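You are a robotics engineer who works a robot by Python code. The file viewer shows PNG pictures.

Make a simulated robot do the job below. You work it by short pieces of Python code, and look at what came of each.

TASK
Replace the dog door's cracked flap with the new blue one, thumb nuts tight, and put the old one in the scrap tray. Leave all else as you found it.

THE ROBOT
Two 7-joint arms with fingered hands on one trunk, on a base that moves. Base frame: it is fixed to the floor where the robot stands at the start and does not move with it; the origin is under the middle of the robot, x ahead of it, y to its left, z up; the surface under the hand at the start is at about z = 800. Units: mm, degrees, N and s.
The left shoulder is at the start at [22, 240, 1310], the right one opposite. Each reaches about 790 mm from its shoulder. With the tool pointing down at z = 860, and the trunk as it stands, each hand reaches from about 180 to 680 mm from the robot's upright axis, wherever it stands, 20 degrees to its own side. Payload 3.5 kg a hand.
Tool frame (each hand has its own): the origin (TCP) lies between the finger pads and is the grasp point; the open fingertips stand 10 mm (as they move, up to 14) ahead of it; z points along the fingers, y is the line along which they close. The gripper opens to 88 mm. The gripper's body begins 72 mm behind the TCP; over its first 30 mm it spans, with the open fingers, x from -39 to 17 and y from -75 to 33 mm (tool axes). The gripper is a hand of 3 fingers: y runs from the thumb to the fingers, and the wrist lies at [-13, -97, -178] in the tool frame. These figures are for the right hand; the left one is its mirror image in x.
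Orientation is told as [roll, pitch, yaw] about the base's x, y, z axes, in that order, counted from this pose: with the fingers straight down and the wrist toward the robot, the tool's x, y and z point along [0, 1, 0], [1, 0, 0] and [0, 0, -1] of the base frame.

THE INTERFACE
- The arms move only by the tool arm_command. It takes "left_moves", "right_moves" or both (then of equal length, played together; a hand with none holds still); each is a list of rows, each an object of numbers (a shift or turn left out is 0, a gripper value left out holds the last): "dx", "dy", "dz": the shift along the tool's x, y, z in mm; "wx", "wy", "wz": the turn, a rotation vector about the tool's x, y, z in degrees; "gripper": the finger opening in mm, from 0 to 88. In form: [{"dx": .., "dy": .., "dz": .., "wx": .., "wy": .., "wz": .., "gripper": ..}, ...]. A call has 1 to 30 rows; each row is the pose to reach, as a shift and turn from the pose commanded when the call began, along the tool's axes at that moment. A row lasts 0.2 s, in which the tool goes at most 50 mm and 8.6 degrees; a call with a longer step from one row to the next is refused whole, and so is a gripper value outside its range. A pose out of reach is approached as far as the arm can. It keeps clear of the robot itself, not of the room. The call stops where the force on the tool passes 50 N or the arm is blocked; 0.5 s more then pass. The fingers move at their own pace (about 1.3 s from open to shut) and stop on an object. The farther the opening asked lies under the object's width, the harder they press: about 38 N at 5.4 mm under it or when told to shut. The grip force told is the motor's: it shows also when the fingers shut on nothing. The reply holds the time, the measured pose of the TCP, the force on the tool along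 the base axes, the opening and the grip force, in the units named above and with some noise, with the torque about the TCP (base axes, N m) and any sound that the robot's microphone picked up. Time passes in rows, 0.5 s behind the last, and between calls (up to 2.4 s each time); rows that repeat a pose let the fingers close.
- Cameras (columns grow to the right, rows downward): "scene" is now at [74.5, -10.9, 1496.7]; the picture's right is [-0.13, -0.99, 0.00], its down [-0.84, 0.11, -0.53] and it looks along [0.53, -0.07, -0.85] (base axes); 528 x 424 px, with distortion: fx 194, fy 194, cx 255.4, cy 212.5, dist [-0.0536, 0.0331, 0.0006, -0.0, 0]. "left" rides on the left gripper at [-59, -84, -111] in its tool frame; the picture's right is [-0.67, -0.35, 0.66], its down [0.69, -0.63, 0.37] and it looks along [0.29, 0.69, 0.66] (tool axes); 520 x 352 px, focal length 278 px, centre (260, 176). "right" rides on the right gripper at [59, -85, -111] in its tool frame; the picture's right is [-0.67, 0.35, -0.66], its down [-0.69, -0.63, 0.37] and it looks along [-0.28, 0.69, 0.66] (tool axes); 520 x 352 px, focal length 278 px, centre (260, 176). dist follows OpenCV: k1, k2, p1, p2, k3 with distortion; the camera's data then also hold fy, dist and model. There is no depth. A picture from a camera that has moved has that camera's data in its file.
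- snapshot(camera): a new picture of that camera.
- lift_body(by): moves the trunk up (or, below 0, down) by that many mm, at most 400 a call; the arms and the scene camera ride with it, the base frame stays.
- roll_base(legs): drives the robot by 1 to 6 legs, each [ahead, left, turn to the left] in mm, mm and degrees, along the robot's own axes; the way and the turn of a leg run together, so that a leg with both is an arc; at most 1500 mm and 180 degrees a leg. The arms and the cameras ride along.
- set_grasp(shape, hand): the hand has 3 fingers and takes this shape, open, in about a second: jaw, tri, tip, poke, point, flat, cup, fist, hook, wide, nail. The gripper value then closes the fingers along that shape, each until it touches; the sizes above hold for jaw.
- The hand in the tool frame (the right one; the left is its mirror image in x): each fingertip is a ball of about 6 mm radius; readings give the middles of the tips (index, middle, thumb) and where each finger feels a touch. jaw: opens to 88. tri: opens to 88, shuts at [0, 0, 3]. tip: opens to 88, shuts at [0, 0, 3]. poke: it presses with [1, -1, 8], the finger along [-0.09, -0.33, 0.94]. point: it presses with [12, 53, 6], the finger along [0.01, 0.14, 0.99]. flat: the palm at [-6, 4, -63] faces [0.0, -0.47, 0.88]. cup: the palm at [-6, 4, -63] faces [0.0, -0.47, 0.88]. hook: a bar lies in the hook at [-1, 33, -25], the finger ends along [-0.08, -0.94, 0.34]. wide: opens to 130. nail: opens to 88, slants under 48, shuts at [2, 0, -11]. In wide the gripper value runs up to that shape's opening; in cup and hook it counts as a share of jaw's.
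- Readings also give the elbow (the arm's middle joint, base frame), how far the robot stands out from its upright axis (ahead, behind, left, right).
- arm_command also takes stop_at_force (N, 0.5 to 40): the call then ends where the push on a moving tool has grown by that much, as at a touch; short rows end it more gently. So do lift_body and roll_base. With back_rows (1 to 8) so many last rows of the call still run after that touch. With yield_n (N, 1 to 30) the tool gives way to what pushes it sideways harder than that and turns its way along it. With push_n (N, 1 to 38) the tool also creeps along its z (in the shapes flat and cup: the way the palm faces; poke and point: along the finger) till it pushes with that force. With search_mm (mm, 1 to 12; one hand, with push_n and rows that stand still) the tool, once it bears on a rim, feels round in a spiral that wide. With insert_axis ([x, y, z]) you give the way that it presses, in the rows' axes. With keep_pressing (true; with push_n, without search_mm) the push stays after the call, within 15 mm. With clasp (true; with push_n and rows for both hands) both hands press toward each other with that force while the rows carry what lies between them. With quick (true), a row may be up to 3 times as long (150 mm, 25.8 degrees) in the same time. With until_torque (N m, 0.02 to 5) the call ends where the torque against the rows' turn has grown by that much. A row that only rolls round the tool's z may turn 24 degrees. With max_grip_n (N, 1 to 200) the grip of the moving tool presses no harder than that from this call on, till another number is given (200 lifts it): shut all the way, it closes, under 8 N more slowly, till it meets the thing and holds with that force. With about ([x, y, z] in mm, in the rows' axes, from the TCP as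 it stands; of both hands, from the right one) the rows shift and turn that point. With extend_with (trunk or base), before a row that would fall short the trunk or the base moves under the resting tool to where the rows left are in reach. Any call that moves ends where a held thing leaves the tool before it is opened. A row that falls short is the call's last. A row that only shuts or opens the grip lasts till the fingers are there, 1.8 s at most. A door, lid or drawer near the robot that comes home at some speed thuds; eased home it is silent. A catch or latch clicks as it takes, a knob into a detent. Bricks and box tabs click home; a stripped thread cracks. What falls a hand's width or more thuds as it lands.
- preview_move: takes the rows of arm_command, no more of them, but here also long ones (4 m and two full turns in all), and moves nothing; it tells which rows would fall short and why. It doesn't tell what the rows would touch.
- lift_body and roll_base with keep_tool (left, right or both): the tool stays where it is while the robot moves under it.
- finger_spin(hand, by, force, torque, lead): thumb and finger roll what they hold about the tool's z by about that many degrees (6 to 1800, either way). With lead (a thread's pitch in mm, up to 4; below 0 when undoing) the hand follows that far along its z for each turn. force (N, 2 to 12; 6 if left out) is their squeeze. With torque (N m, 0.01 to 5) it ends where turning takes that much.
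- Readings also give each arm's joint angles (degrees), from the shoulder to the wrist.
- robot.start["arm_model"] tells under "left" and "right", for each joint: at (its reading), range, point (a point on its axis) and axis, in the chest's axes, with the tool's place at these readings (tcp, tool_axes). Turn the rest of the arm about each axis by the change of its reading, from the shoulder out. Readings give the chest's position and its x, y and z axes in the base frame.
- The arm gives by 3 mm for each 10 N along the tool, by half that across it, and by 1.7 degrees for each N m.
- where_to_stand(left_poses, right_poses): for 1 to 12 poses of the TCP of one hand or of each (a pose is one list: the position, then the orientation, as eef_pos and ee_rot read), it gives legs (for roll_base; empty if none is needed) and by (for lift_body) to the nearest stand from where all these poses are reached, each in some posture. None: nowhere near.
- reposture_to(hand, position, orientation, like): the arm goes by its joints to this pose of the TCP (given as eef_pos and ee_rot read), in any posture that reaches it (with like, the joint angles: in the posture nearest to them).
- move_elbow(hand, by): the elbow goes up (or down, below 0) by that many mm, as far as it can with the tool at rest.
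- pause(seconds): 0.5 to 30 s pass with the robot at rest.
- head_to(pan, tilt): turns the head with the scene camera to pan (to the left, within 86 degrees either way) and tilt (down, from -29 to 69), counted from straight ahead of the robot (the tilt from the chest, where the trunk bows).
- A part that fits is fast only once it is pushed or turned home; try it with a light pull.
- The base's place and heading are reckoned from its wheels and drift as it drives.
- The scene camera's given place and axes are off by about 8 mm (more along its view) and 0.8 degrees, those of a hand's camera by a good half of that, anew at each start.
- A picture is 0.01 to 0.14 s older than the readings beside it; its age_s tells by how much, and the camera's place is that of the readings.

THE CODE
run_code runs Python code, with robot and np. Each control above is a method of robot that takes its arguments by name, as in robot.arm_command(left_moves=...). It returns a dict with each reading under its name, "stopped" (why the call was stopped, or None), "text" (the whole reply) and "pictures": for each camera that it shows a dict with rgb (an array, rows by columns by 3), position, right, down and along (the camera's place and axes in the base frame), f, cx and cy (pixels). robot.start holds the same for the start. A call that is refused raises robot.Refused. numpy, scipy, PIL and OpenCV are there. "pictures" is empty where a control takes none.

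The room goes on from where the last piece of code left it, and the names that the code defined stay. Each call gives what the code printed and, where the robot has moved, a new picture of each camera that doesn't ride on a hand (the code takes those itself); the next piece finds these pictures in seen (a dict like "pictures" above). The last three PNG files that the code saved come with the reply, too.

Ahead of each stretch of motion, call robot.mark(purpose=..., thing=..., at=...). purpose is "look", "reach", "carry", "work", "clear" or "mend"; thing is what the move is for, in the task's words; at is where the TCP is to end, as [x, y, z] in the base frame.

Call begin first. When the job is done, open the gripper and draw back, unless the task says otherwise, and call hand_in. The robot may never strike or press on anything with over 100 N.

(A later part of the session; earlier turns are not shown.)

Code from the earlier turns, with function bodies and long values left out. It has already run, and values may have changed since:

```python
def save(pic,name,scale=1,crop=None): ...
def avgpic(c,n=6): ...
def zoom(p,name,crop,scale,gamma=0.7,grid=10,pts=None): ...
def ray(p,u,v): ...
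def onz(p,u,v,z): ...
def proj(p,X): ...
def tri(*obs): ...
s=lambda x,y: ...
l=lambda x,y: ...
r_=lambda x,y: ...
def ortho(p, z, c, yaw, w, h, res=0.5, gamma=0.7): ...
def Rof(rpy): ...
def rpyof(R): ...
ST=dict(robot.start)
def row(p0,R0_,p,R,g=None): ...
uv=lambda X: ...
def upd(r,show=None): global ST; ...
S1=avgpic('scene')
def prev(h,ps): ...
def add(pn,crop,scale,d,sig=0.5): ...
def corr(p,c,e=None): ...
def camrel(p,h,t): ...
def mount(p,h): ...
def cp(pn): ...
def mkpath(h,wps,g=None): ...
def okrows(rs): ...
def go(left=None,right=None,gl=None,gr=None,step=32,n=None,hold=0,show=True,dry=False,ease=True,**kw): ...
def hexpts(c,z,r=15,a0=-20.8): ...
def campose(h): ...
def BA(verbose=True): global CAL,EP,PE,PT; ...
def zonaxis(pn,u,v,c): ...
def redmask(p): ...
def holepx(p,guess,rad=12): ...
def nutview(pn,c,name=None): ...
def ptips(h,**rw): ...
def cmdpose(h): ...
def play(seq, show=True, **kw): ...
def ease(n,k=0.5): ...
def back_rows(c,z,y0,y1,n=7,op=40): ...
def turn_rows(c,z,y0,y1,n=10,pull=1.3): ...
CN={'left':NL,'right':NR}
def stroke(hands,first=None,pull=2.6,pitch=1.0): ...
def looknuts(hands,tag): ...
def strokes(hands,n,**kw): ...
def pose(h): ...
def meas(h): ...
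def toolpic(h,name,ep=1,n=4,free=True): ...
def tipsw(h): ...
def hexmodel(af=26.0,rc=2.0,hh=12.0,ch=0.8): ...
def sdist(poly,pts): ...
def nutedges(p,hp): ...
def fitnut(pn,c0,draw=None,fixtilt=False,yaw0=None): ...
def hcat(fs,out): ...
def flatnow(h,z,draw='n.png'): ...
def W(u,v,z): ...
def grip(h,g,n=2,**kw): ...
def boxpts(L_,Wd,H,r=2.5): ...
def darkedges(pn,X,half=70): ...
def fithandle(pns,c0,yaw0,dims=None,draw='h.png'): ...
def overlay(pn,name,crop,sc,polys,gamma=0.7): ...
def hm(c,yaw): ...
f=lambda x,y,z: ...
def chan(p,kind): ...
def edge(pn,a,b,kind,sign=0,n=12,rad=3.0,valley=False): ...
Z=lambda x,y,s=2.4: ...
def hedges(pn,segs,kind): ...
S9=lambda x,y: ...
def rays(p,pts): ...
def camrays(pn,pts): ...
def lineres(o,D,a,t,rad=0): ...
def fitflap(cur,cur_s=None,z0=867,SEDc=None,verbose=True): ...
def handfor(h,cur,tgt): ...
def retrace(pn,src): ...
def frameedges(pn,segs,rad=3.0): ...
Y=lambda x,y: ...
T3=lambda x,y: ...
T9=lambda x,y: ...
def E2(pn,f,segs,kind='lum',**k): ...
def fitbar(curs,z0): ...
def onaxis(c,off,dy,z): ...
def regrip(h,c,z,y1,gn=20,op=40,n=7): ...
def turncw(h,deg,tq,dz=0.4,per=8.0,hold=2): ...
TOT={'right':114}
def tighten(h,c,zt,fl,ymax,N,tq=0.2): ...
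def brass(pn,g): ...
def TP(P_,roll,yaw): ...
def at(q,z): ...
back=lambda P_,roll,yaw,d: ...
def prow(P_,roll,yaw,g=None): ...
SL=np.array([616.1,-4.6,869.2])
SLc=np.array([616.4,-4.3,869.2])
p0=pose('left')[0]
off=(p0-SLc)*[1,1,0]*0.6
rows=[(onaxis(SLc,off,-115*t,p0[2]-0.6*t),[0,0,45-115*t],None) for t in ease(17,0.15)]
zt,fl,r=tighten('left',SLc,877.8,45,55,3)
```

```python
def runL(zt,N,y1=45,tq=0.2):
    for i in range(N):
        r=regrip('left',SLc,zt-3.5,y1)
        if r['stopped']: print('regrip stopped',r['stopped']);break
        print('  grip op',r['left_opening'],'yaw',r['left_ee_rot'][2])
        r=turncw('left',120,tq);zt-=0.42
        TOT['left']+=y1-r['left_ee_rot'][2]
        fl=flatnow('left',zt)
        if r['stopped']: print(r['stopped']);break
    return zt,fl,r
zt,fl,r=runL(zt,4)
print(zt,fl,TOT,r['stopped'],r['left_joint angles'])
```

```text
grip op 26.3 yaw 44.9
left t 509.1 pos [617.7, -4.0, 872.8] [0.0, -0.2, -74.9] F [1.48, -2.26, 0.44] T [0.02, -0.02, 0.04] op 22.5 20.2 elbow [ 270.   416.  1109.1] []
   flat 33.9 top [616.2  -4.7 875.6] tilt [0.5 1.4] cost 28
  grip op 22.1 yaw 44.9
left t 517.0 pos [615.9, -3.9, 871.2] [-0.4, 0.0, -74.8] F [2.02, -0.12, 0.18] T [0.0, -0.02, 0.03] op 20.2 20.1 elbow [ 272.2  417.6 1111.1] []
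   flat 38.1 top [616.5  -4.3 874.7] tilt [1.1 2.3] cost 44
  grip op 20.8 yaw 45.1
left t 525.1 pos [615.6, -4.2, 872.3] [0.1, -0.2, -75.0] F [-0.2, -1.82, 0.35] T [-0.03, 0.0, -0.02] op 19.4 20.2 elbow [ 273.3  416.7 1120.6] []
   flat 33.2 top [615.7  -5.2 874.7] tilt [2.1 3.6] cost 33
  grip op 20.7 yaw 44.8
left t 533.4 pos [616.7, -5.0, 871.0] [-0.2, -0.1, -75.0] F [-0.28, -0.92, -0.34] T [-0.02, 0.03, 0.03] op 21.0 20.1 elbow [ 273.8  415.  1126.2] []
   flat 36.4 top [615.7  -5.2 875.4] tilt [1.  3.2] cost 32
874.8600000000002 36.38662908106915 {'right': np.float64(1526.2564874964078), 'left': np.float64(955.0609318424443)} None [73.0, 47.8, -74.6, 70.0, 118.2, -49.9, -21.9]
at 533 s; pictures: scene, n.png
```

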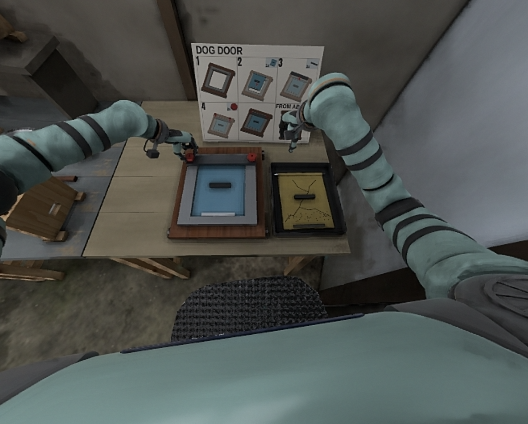

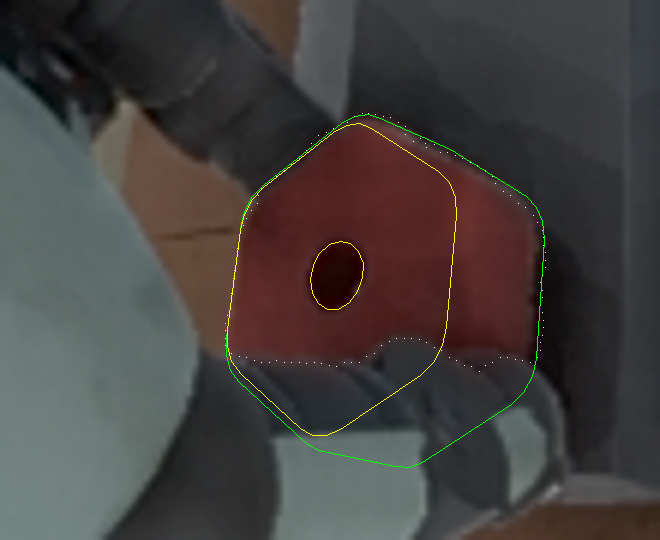

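```python
zt,fl,r=runL(zt+0.3,4)
print(zt,fl,TOT,r['stopped'],r['left_joint angles'],r["left joints allow a turn about the tool's z of"])
```

```text
grip op 20.0 yaw 44.8
left t 541.3 pos [616.2, -5.1, 870.9] [0.3, -0.2, -75.0] F [-1.44, -1.86, -0.28] T [-0.05, -0.03, 0.05] op 19.4 20.4 elbow [ 277.9  415.2 1131. ] []
   flat 28.1 top [616.1  -4.8 873.4] tilt [0.5 2.9] cost 29
  grip op 21.2 yaw 44.8
left t 549.4 pos [617.0, -4.2, 870.7] [-0.3, -0.3, -75.3] F [0.79, -2.73, 0.09] T [0.0, -0.03, 0.03] op 20.5 19.6 elbow [ 280.7  416.7 1138.3] []
   flat 30.5 top [616.   -4.9 873.4] tilt [1. 2.] cost 31
  grip op 22.2 yaw 44.7
left t 557.6 pos [616.3, -4.6, 870.3] [-0.1, 0.0, -75.0] F [0.32, -1.5, -0.06] T [-0.03, -0.01, 0.0] op 21.6 20.1 elbow [ 280.1  418.6 1140.5] []
   flat 31.4 top [616.   -4.9 874. ] tilt [0.3 2.7] cost 27
  grip op 22.0 yaw 45.2
left t 565.5 pos [617.0, -4.1, 870.8] [-0.3, -0.4, -75.0] F [3.69, -2.3, 1.23] T [-0.04, -0.04, 0.03] op 20.2 20.1 elbow [ 279.4  412.5 1141.7] []
   flat 31.4 top [616.8  -4.  873.3] tilt [0.9 2.1] cost 32
873.4800000000004 31.397108375209406 {'right': np.float64(1526.2564874964078), 'left': np.float64(1435.3609318424444)} None [77.3, 48.8, -83.1, 70.2, 124.7, -44.5, -26.3] [40.0, -10.0]
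at 566 s; pictures: scene, n.png
```

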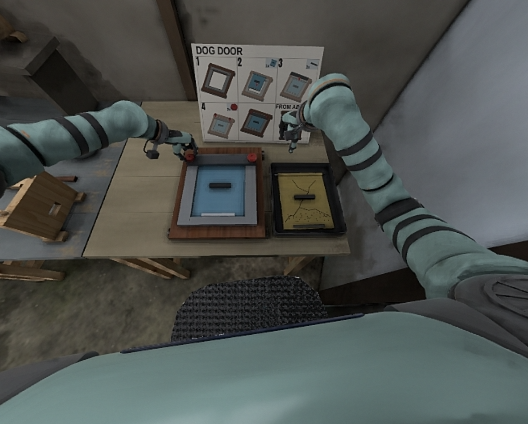

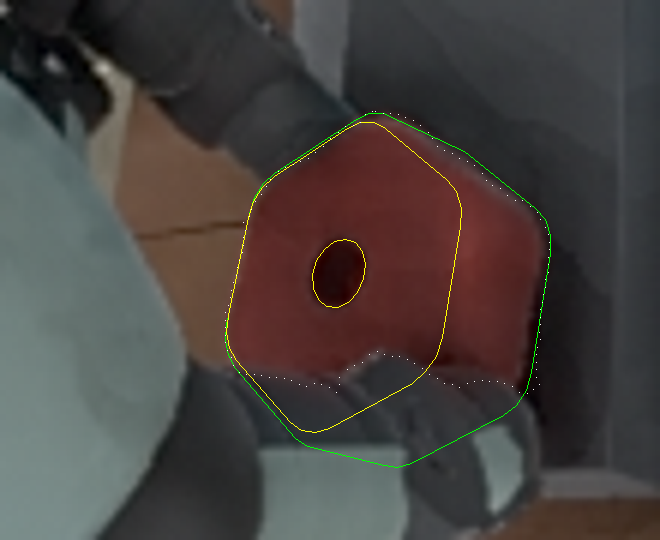

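```python
print(r['text'])
p0,R0_=cmdpose('left')
rows=[row(p0,R0_,[616.4,-4.3,870.2],Rof([0,0,y]),40) for y in np.linspace(-69,45,8)]
print(robot.preview_move(left_moves=rows)['text'])
print([ (j['range'] if isinstance(j,dict) else j) for j in robot.start['arm_model']['left']['joints']] if 'joints' in robot.start['arm_model']['left'] else robot.start['arm_model']['left'])
```

```text
time_s: 565.5
left_eef_pos: [617.0, -4.1, 870.8]
left_ee_rot: [-0.3, -0.4, -75.0]
left_ft_force: [4.3, -2.3, 0.6]
left_mean force: [3.69, -2.3, 1.23]
left_wrist_torque: [-0.04, -0.04, 0.03]
left_opening: 20.2
left_gripper_force: 20.1
left_shape: tip
left_fingertips: [[-1.2, 16.8, 5.1], [7.8, -2.0, -48.7], [-0.9, -18.3, 1.4]]
left_touch: [[-1.6, 14.4, 3.9], -, [-0.7, -13.4, 2.1]]
left_joint angles: [77.3, 48.8, -83.1, 70.2, 124.7, -44.5, -26.3]
left_elbow: [407.7, 286.4, 1141.7]
right_eef_pos: [478.0, -279.6, 964.2]
right_ee_rot: [-0.1, -0.1, 0.0]
right_ft_force: [0.0, 0.8, -0.1]
right_mean force: [-0.27, -0.1, -0.23]
right_wrist_torque: [0.0, -0.05, 0.03]
right_opening: 42.4
right_gripper_force: 0.1
right_shape: tip
right_fingertips: [[-0.8, 27.7, 4.2], [-8.1, -3.6, -39.1], [-0.3, -29.3, 2.9]]
right_joint angles: [43.7, 30.6, -19.2, 110.5, 70.4, -116.6, 66.1]
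right_elbow: [166.1, -407.9, 986.2]
left joints allow a turn about the tool's z of: [40.0, -10.0]
trunk travel left (down, up): [-253.0, 202.0]
robot x, y, heading: [0.7, -1.3, -14.2]
stands out: [633.0, 248.0, 451.0, 426.0]
chest position: [6.5, -2.8, 1176.6]
chest axes: [[0.9635, -0.2431, -0.1122], [0.2447, 0.9696, 0.0001], [0.1088, -0.0276, 0.9937]]
head pan, tilt: [-7.4, 56.9]
stops so far: 2
every row is in reach
left fingertips at the last pose, as now bent (base frame): [[629.0, 7.0, 866.0], [610.0, -1.0, 919.0], [605.0, -18.0, 868.0]]
{'at': [21.12, 10.14, -25.82, 129.3, 54.83, -143.16, 88.92], 'range': [[-66.0, 170.0], [-23.0, 147.0], [-147.0, 147.0], [2.0, 144.0], [-164.0, 164.0], [-164.0, 164.0], [-172.0, 172.0]], 'point': [[38.2, 174.0, 1.0], [45.4, 241.0, 2.3], [77.8, 255.1, -80.9], [177.2, 272.7, -268.2], [237.4, 220.6, -214.8], [316.6, 122.7, -66.7], [350.4, 122.6, -110.1]], 'axis': [[0.0004, -0.9556, -0.2948], [0.9323, -0.1063, 0.3456], [-0.3589, -0.1556, 0.9203], [-0.4457, -0.8377, -0.3155], [-0.4073, 0.5036, -0.7619], [-0.9903, -0.0165, -0.138], [-0.615, 0.0007, 0.7885]], 'slides': [False, False, False, False, False, False, False], 'tcp': [416.4, 109.8, -242.9], 'tool_axes': [[-0.0001, 1.0, -0.0009], [0.9999, 0.0001, 0.0166], [0.0166, -0.0009, -0.9999]]}
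at 568 s; pictures: scene
```

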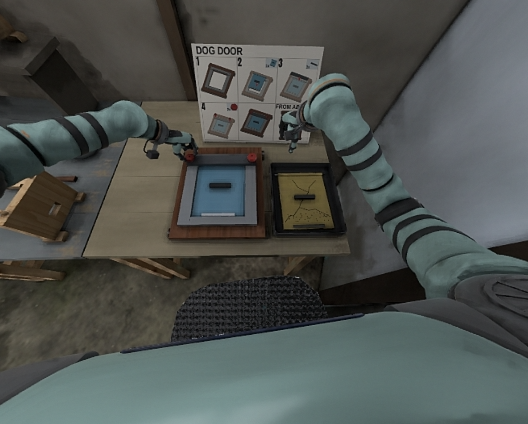

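```python
zt,fl,r=runL(873.9,2,y1=43)
print(zt,fl,TOT,r['stopped'],r['left_joint angles'],r["left joints allow a turn about the tool's z of"])
```

```text
grip op 23.3 yaw 43.1
STOPPED: stopped in row 11 (left hand): the torque grew by the amount asked; the commanded pose is now the measured one
left t 579.5 pos [615.4, -3.6, 870.3] [0.3, -0.1, -37.1] F [-2.9, -1.7, -0.1] T [-0.02, 0.02, 0.18] op 21.2 19.9 elbow [ 289.8  409.2 1192.4] []
   flat 18.4 top [615.6  -4.8 872.7] tilt [-2.3  5. ] cost 29
stopped in row 11 (left hand): the torque grew by the amount asked; the commanded pose is now the measured one
873.48 18.371943329644154 {'right': np.float64(1526.2564874964078), 'left': np.float64(1515.4609318424443)} stopped in row 11 (left hand): the torque grew by the amount asked; the commanded pose is now the measured one [89.3, 50.1, -103.1, 85.7, 70.3, -35.0, 63.5] [0.0, -120.0]
at 579 s; pictures: scene, n.png
```

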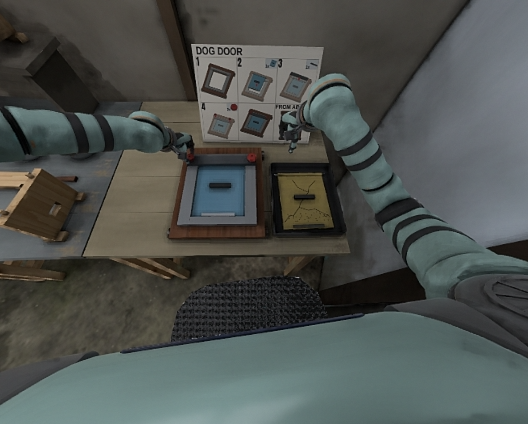

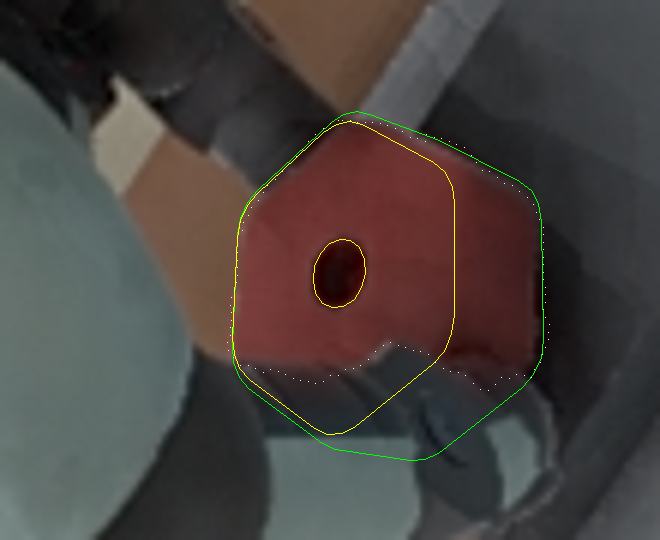

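```python
print(r['text'])
rows=[{'wz':3.0*(i+1)} for i in range(16)]
print(robot.preview_move(left_moves=rows)['text'])
```

```text
time_s: 579.5
left_eef_pos: [615.4, -3.6, 870.3]
left_ee_rot: [0.3, -0.1, -37.1]
left_ft_force: [-2.9, -1.7, -0.1]
left_wrist_torque: [-0.02, 0.02, 0.18]
left_opening: 21.2
left_gripper_force: 19.9
left_shape: tip
left_fingertips: [[0.2, 15.8, 2.8], [7.4, -1.2, -50.2], [-1.5, -17.6, 2.0]]
left_touch: [[0.3, 14.3, 3.5], -, [-2.0, -15.3, 1.3]]
left_joint angles: [89.3, 50.1, -103.1, 85.7, 70.3, -35.0, 63.5]
left_elbow: [416.2, 279.6, 1192.4]
right_eef_pos: [477.5, -279.7, 964.3]
right_ee_rot: [-0.1, -0.1, 0.0]
right_ft_force: [-0.6, -1.2, -0.3]
right_wrist_torque: [0.0, -0.02, 0.01]
right_opening: 42.4
right_gripper_force: 0.1
right_shape: tip
right_fingertips: [[-0.8, 27.7, 4.2], [-8.1, -3.6, -39.1], [-0.3, -29.3, 2.9]]
right_joint angles: [43.7, 30.6, -19.2, 110.3, 70.3, -116.4, 66.0]
right_elbow: [164.7, -408.5, 987.3]
left joints allow a turn about the tool's z of: [0.0, -120.0]
trunk travel left (down, up): [-253.0, 202.0]
robot x, y, heading: [0.7, -1.3, -14.2]
stands out: [638.0, 248.0, 449.0, 426.0]
chest position: [6.2, -3.4, 1178.3]
chest axes: [[0.9636, -0.2431, -0.1109], [0.2447, 0.9696, 0.0004], [0.1075, -0.0275, 0.9938]]
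head pan, tilt: [-7.4, 56.9]
stops so far: 2
stopped in row 11 (left hand): the torque grew by the amount asked; the commanded pose is now the measured one
every row is in reach
left fingertips at the last pose, as now bent (base frame): [[618.0, -20.0, 867.0], [624.0, -2.0, 919.0], [614.0, 13.0, 868.0]]
at 579 s; pictures: scene
```

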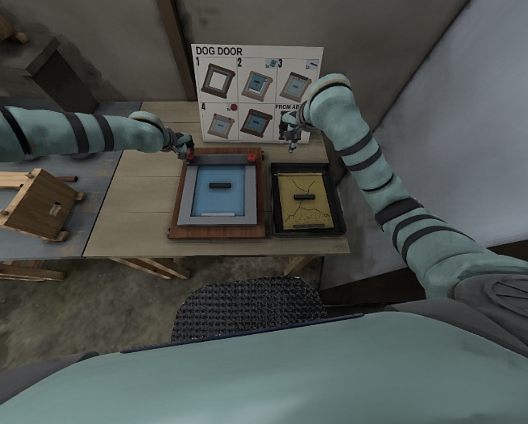

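```python
rows=[{'gripper':0.0}]+[{'wz':3.0*(i+1),'gripper':0.0} for i in range(11)]
rows+=[rows[-1]]*2
r=upd(robot.arm_command(left_moves=rows,max_grip_n=34,until_torque=0.24))
print('\n'.join(l for l in r['text'].split('\n') if not l.startswith('right')))
fl=flatnow('left',873.6)
```

```text
time_s: 583.1
left_eef_pos: [615.2, -3.2, 870.1]
left_ee_rot: [0.1, -0.1, -69.9]
left_ft_force: [-3.7, -0.7, 1.0]
left_mean force: [-3.24, -0.51, 0.96]
left_wrist_torque: [0.0, 0.01, 0.37]
left_opening: 19.6
left_gripper_force: 33.8
left_shape: tip
left_fingertips: [[-0.1, 17.9, 2.9], [7.4, -1.2, -50.2], [-2.5, -17.1, 1.2]]
left_touch: [[0.0, 15.5, 3.3], -, [-1.1, -13.8, 1.6]]
left_joint angles: [79.0, 49.5, -86.9, 72.7, 119.1, -39.6, -17.9]
left_elbow: [413.2, 288.0, 1151.9]
left joints allow a turn about the tool's z of: [50.0, -10.0]
trunk travel left (down, up): [-253.0, 202.0]
robot x, y, heading: [0.7, -1.2, -14.2]
stands out: [634.0, 248.0, 454.0, 426.0]
chest position: [5.7, -3.0, 1178.3]
chest axes: [[0.9637, -0.2431, -0.1104], [0.2446, 0.9696, 0.0001], [0.107, -0.0271, 0.9939]]
head pan, tilt: [-7.4, 56.9]
stops so far: 2
   flat 44.8 top [616.1  -4.6 873.2] tilt [1.2 4.6] cost 31
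at 583 s; pictures: scene, n.png
```

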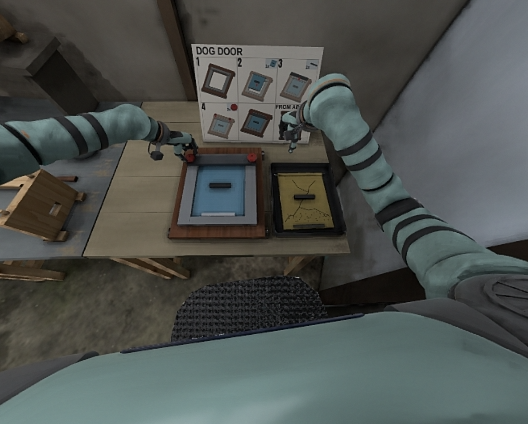

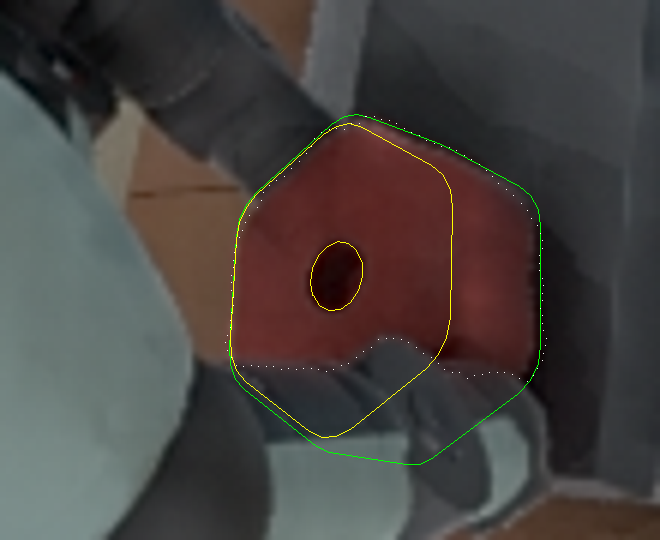

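```python
rows=[{'wz':2.5*(i+1)} for i in range(6)]
rows+=[rows[-1]]*2
r=upd(robot.arm_command(left_moves=rows,max_grip_n=34,until_torque=0.13))
print('\n'.join(l for l in r['text'].split('\n') if not l.startswith('right')))
fl=flatnow('left',873.5)
```

```text
time_s: 584.8
left_eef_pos: [614.7, -4.6, 869.4]
left_ee_rot: [-0.1, 0.0, -85.0]
left_ft_force: [-10.8, 1.0, 0.4]
left_mean force: [-11.42, 1.29, -0.13]
left_wrist_torque: [-0.04, -0.01, 0.36]
left_opening: 20.1
left_gripper_force: 34.2
left_shape: tip
left_fingertips: [[-1.5, 16.9, 2.9], [7.4, -1.2, -50.2], [-1.4, -17.2, 1.8]]
left_touch: [[-0.2, 15.0, 2.9], -, [0.2, -13.5, 2.4]]
left_joint angles: [74.9, 45.5, -77.3, 63.5, 131.4, -55.4, -38.2]
left_elbow: [410.1, 278.8, 1127.6]
left joints allow a turn about the tool's z of: [30.0, -20.0]
trunk travel left (down, up): [-253.0, 202.0]
robot x, y, heading: [0.6, -1.2, -14.2]
stands out: [632.0, 248.0, 436.0, 426.0]
chest position: [5.1, -2.4, 1176.8]
chest axes: [[0.9639, -0.243, -0.109], [0.2445, 0.9696, 0.0003], [0.1056, -0.027, 0.994]]
head pan, tilt: [-7.4, 56.9]
stops so far: 2
   flat 47.4 top [617.3  -3.9 873.2] tilt [3.4 1.8] cost 32
at 585 s; pictures: scene, n.png
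```

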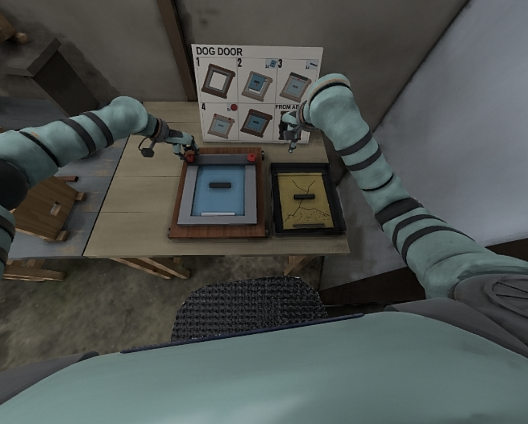

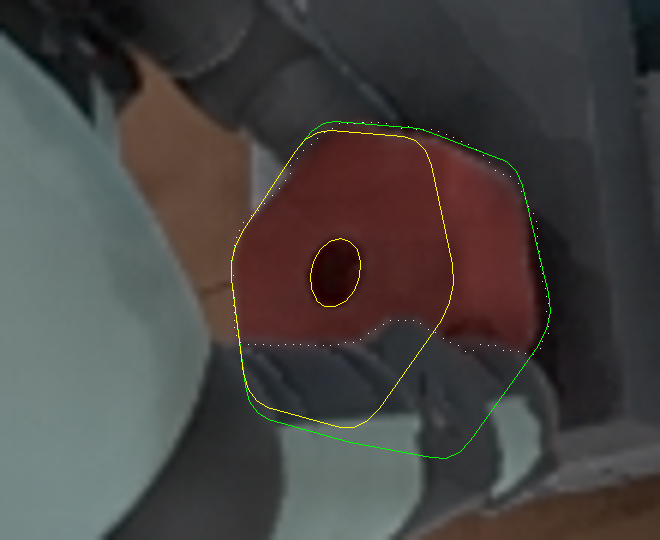

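```python
tgt=W(450,300,950);print(tgt)
p0=cmdpose('left')[0];print(p0)
path=[[p0[0],p0[1],905,-83],[p0[0]-20,p0[1]+20,940,-70],[tgt[0],tgt[1],tgt[2],-35]]
go(left=path,dry=True)
robot.mark(purpose='clear',thing='left thumb nut',at=[float(x) for x in tgt])
r=grip('left',44,n=1)
Lz=toolpic('left','Lz',n=3,free=False)
zoom(Lz,'l.png',(0,0,520,352),2.0)
```

```text
[527.2 120.6 950. ]
[617.1  -4.3 869.4]
10 every row is in reach
left fingertips at the last pose, as now bent (base frame): [[540.0, 110.0, 947.0], [529.0, 127.0, 999.0], [512.0, 129.0, 948.0]]
time_s: 586.6 | left_eef_pos: [615.2, -3.4, 869.8] | left_ee_rot: [-0.2, 0.0, -85.0] | left_ft_force: [-0.4, -0.1, 0.6] | left_mean force: [-2.86, 0.4, 0.44] | left_wrist_torque: [0.02, -0.03, 0.02] | left_opening: 44.2 | left_gripper_force: 0.0 | left_shape: tip | left_fingertips: [[-0.6, 28.1, 4.4], [8.0, -3.4, -40.6], [-0.2, -28.7, 2.8]] | left joints allow a turn about the tool's z of: [30.0, -20.0] | stops so far: 2
at 587 s; pictures: scene, l.png
```

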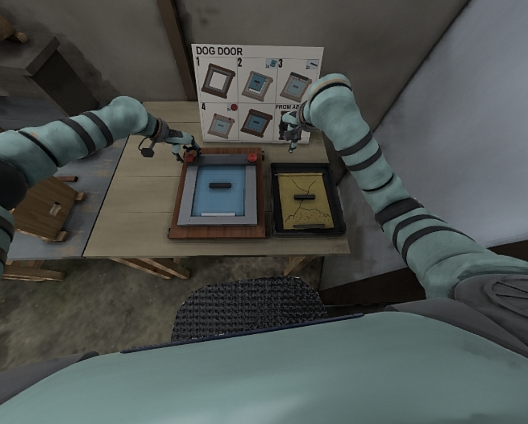

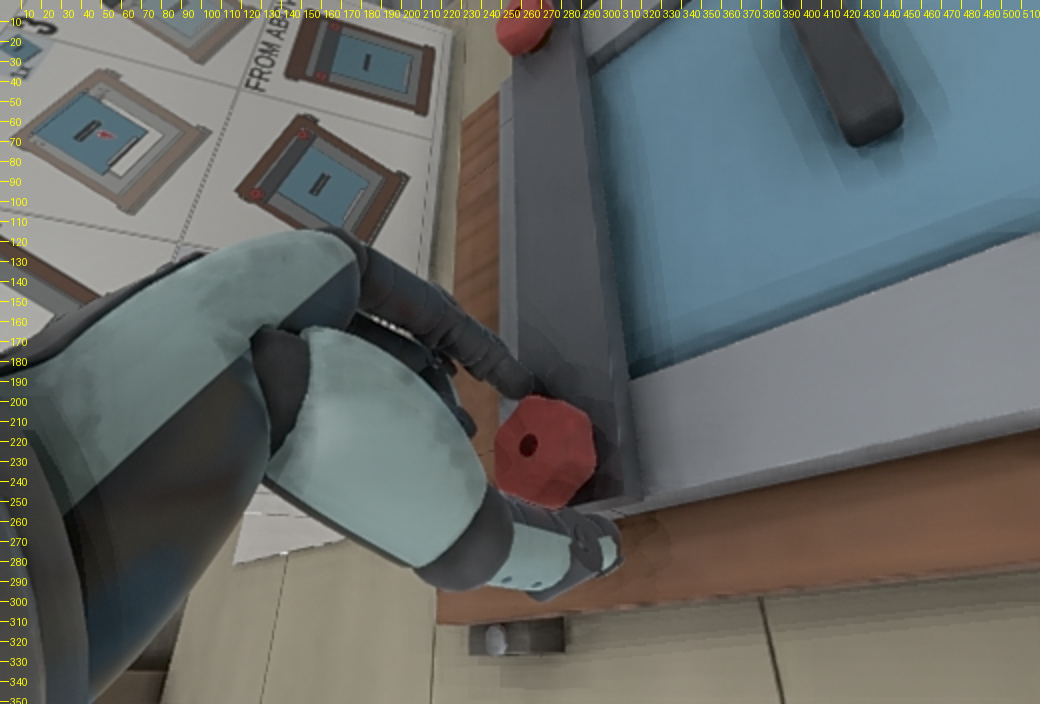

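```python
p0=cmdpose('left')[0]
path=[[p0[0],p0[1],905,-83],[p0[0]-20,p0[1]+20,940,-70],[tgt[0],tgt[1],tgt[2],-35]]
r=go(left=path)
Lz=toolpic('left','Lz',n=3,free=False);Rz=toolpic('right','Rz',n=3,free=False)
Sz=robot.snapshot(camera='scene')['pictures']['scene']
from PIL import Image
Image.fromarray(Lz['rgb'].astype('uint8')).resize((1040,704),Image.LANCZOS).save('l.png')
Image.fromarray(Rz['rgb'].astype('uint8')).resize((1040,704),Image.LANCZOS).save('r.png')
a=Image.fromarray(Sz['rgb'].astype('uint8')).crop((70,30,370,270)).resize((900,720),Image.LANCZOS)
b=Image.fromarray(S1['rgb'].astype('uint8')).crop((70,30,370,270)).resize((900,720),Image.LANCZOS)
c=Image.new('RGB',(1800,720));c.paste(b,(0,0));c.paste(a,(900,0));c.save('s.png')
```

```text
time_s: 589.4 | left_eef_pos: [527.7, 120.1, 949.8] | left_ee_rot: [-0.2, 0.1, -34.8] | left_ft_force: [0.3, 0.2, 0.3] | left_wrist_torque: [0.02, 0.02, 0.01] | left_opening: 43.8 | left_gripper_force: 0.1 | left_shape: tip | left_fingertips: [[-0.6, 28.1, 4.4], [8.1, -2.9, -40.2], [-0.2, -28.7, 2.8]] | left joints allow a turn about the tool's z of: [10.0, -80.0] | stops so far: 2
at 589 s; pictures: scene, l.png, r.png, s.png
```

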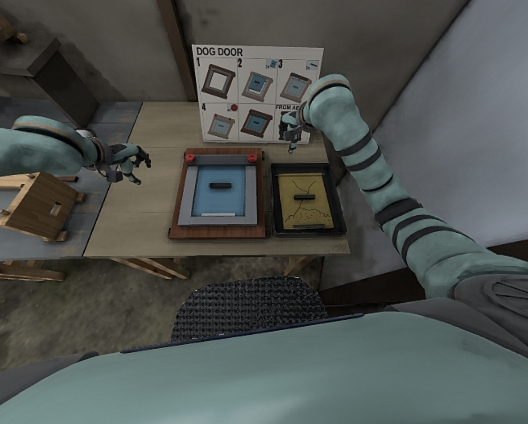

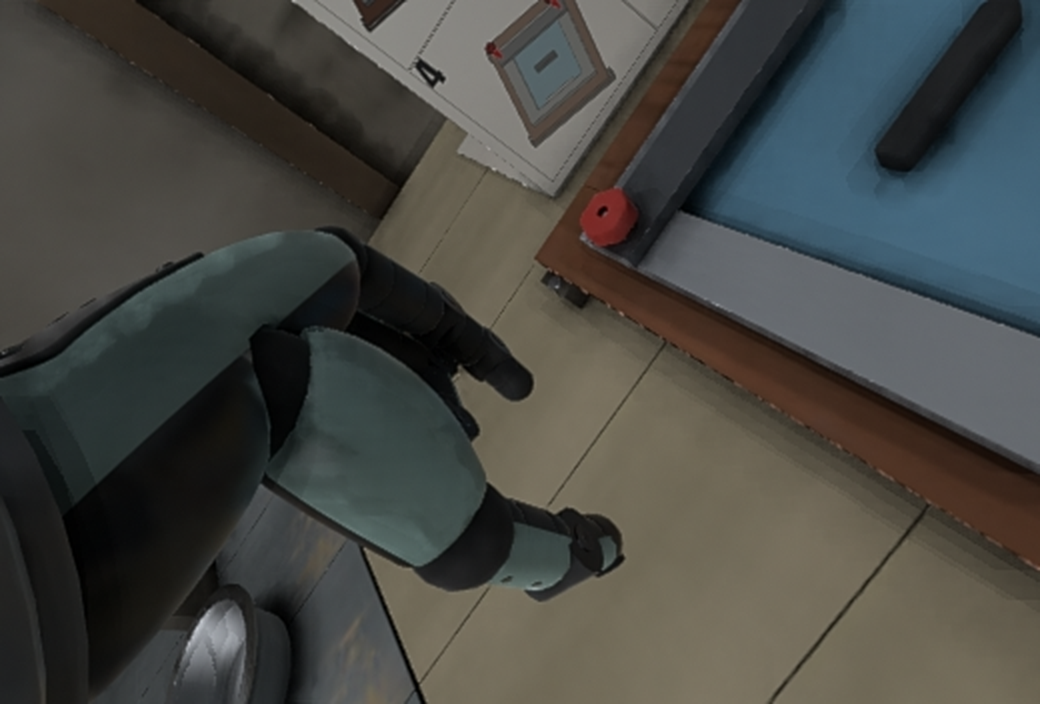

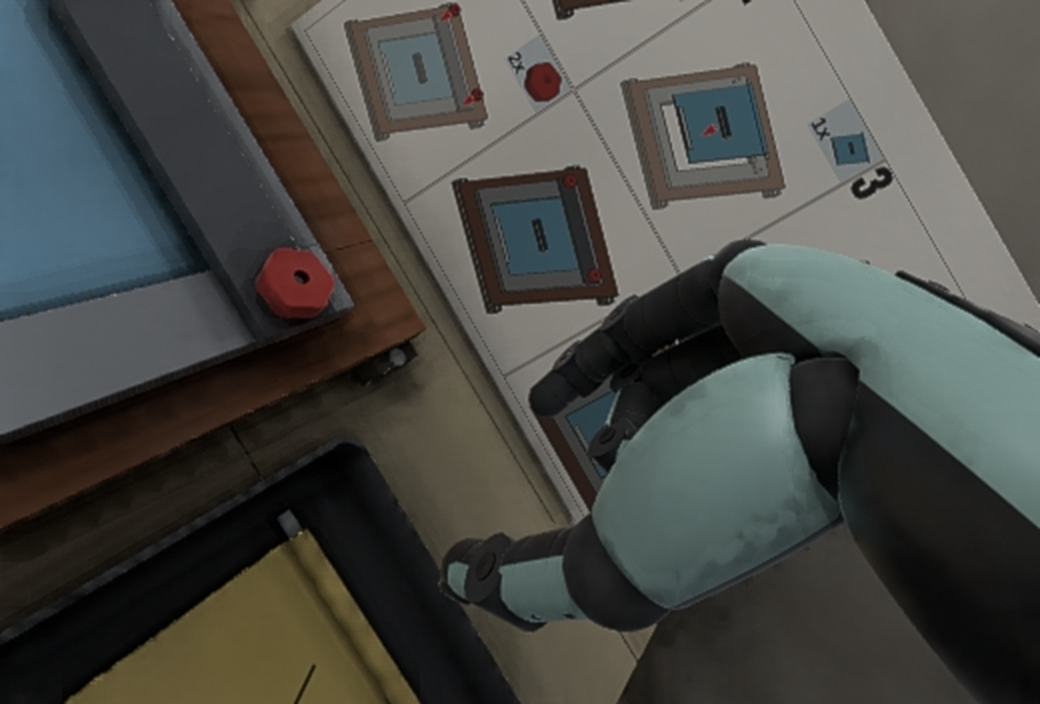

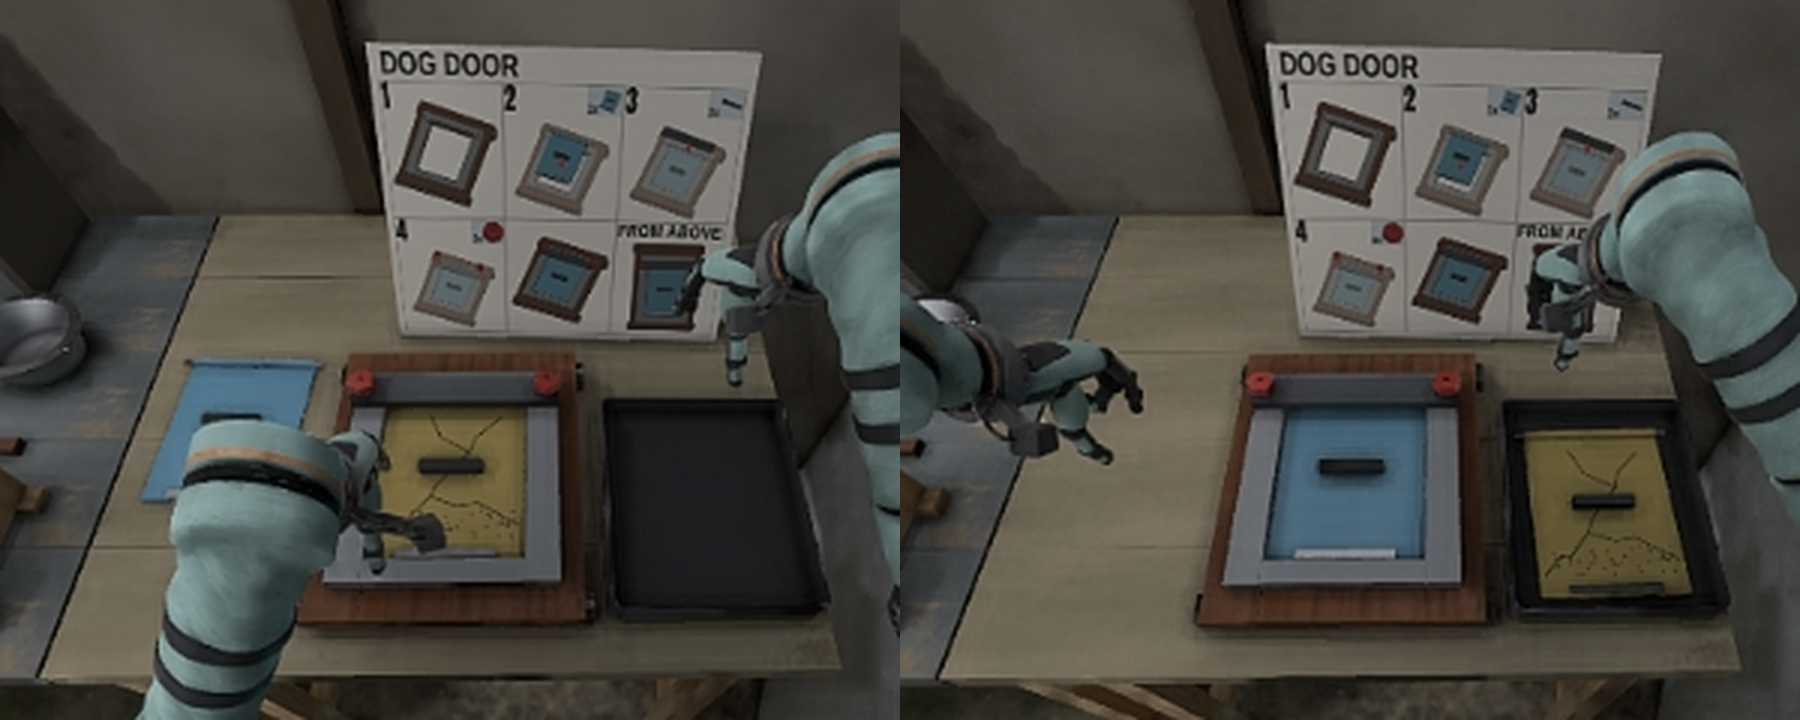

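Request:
hand_in()

```text
Handed in.
```

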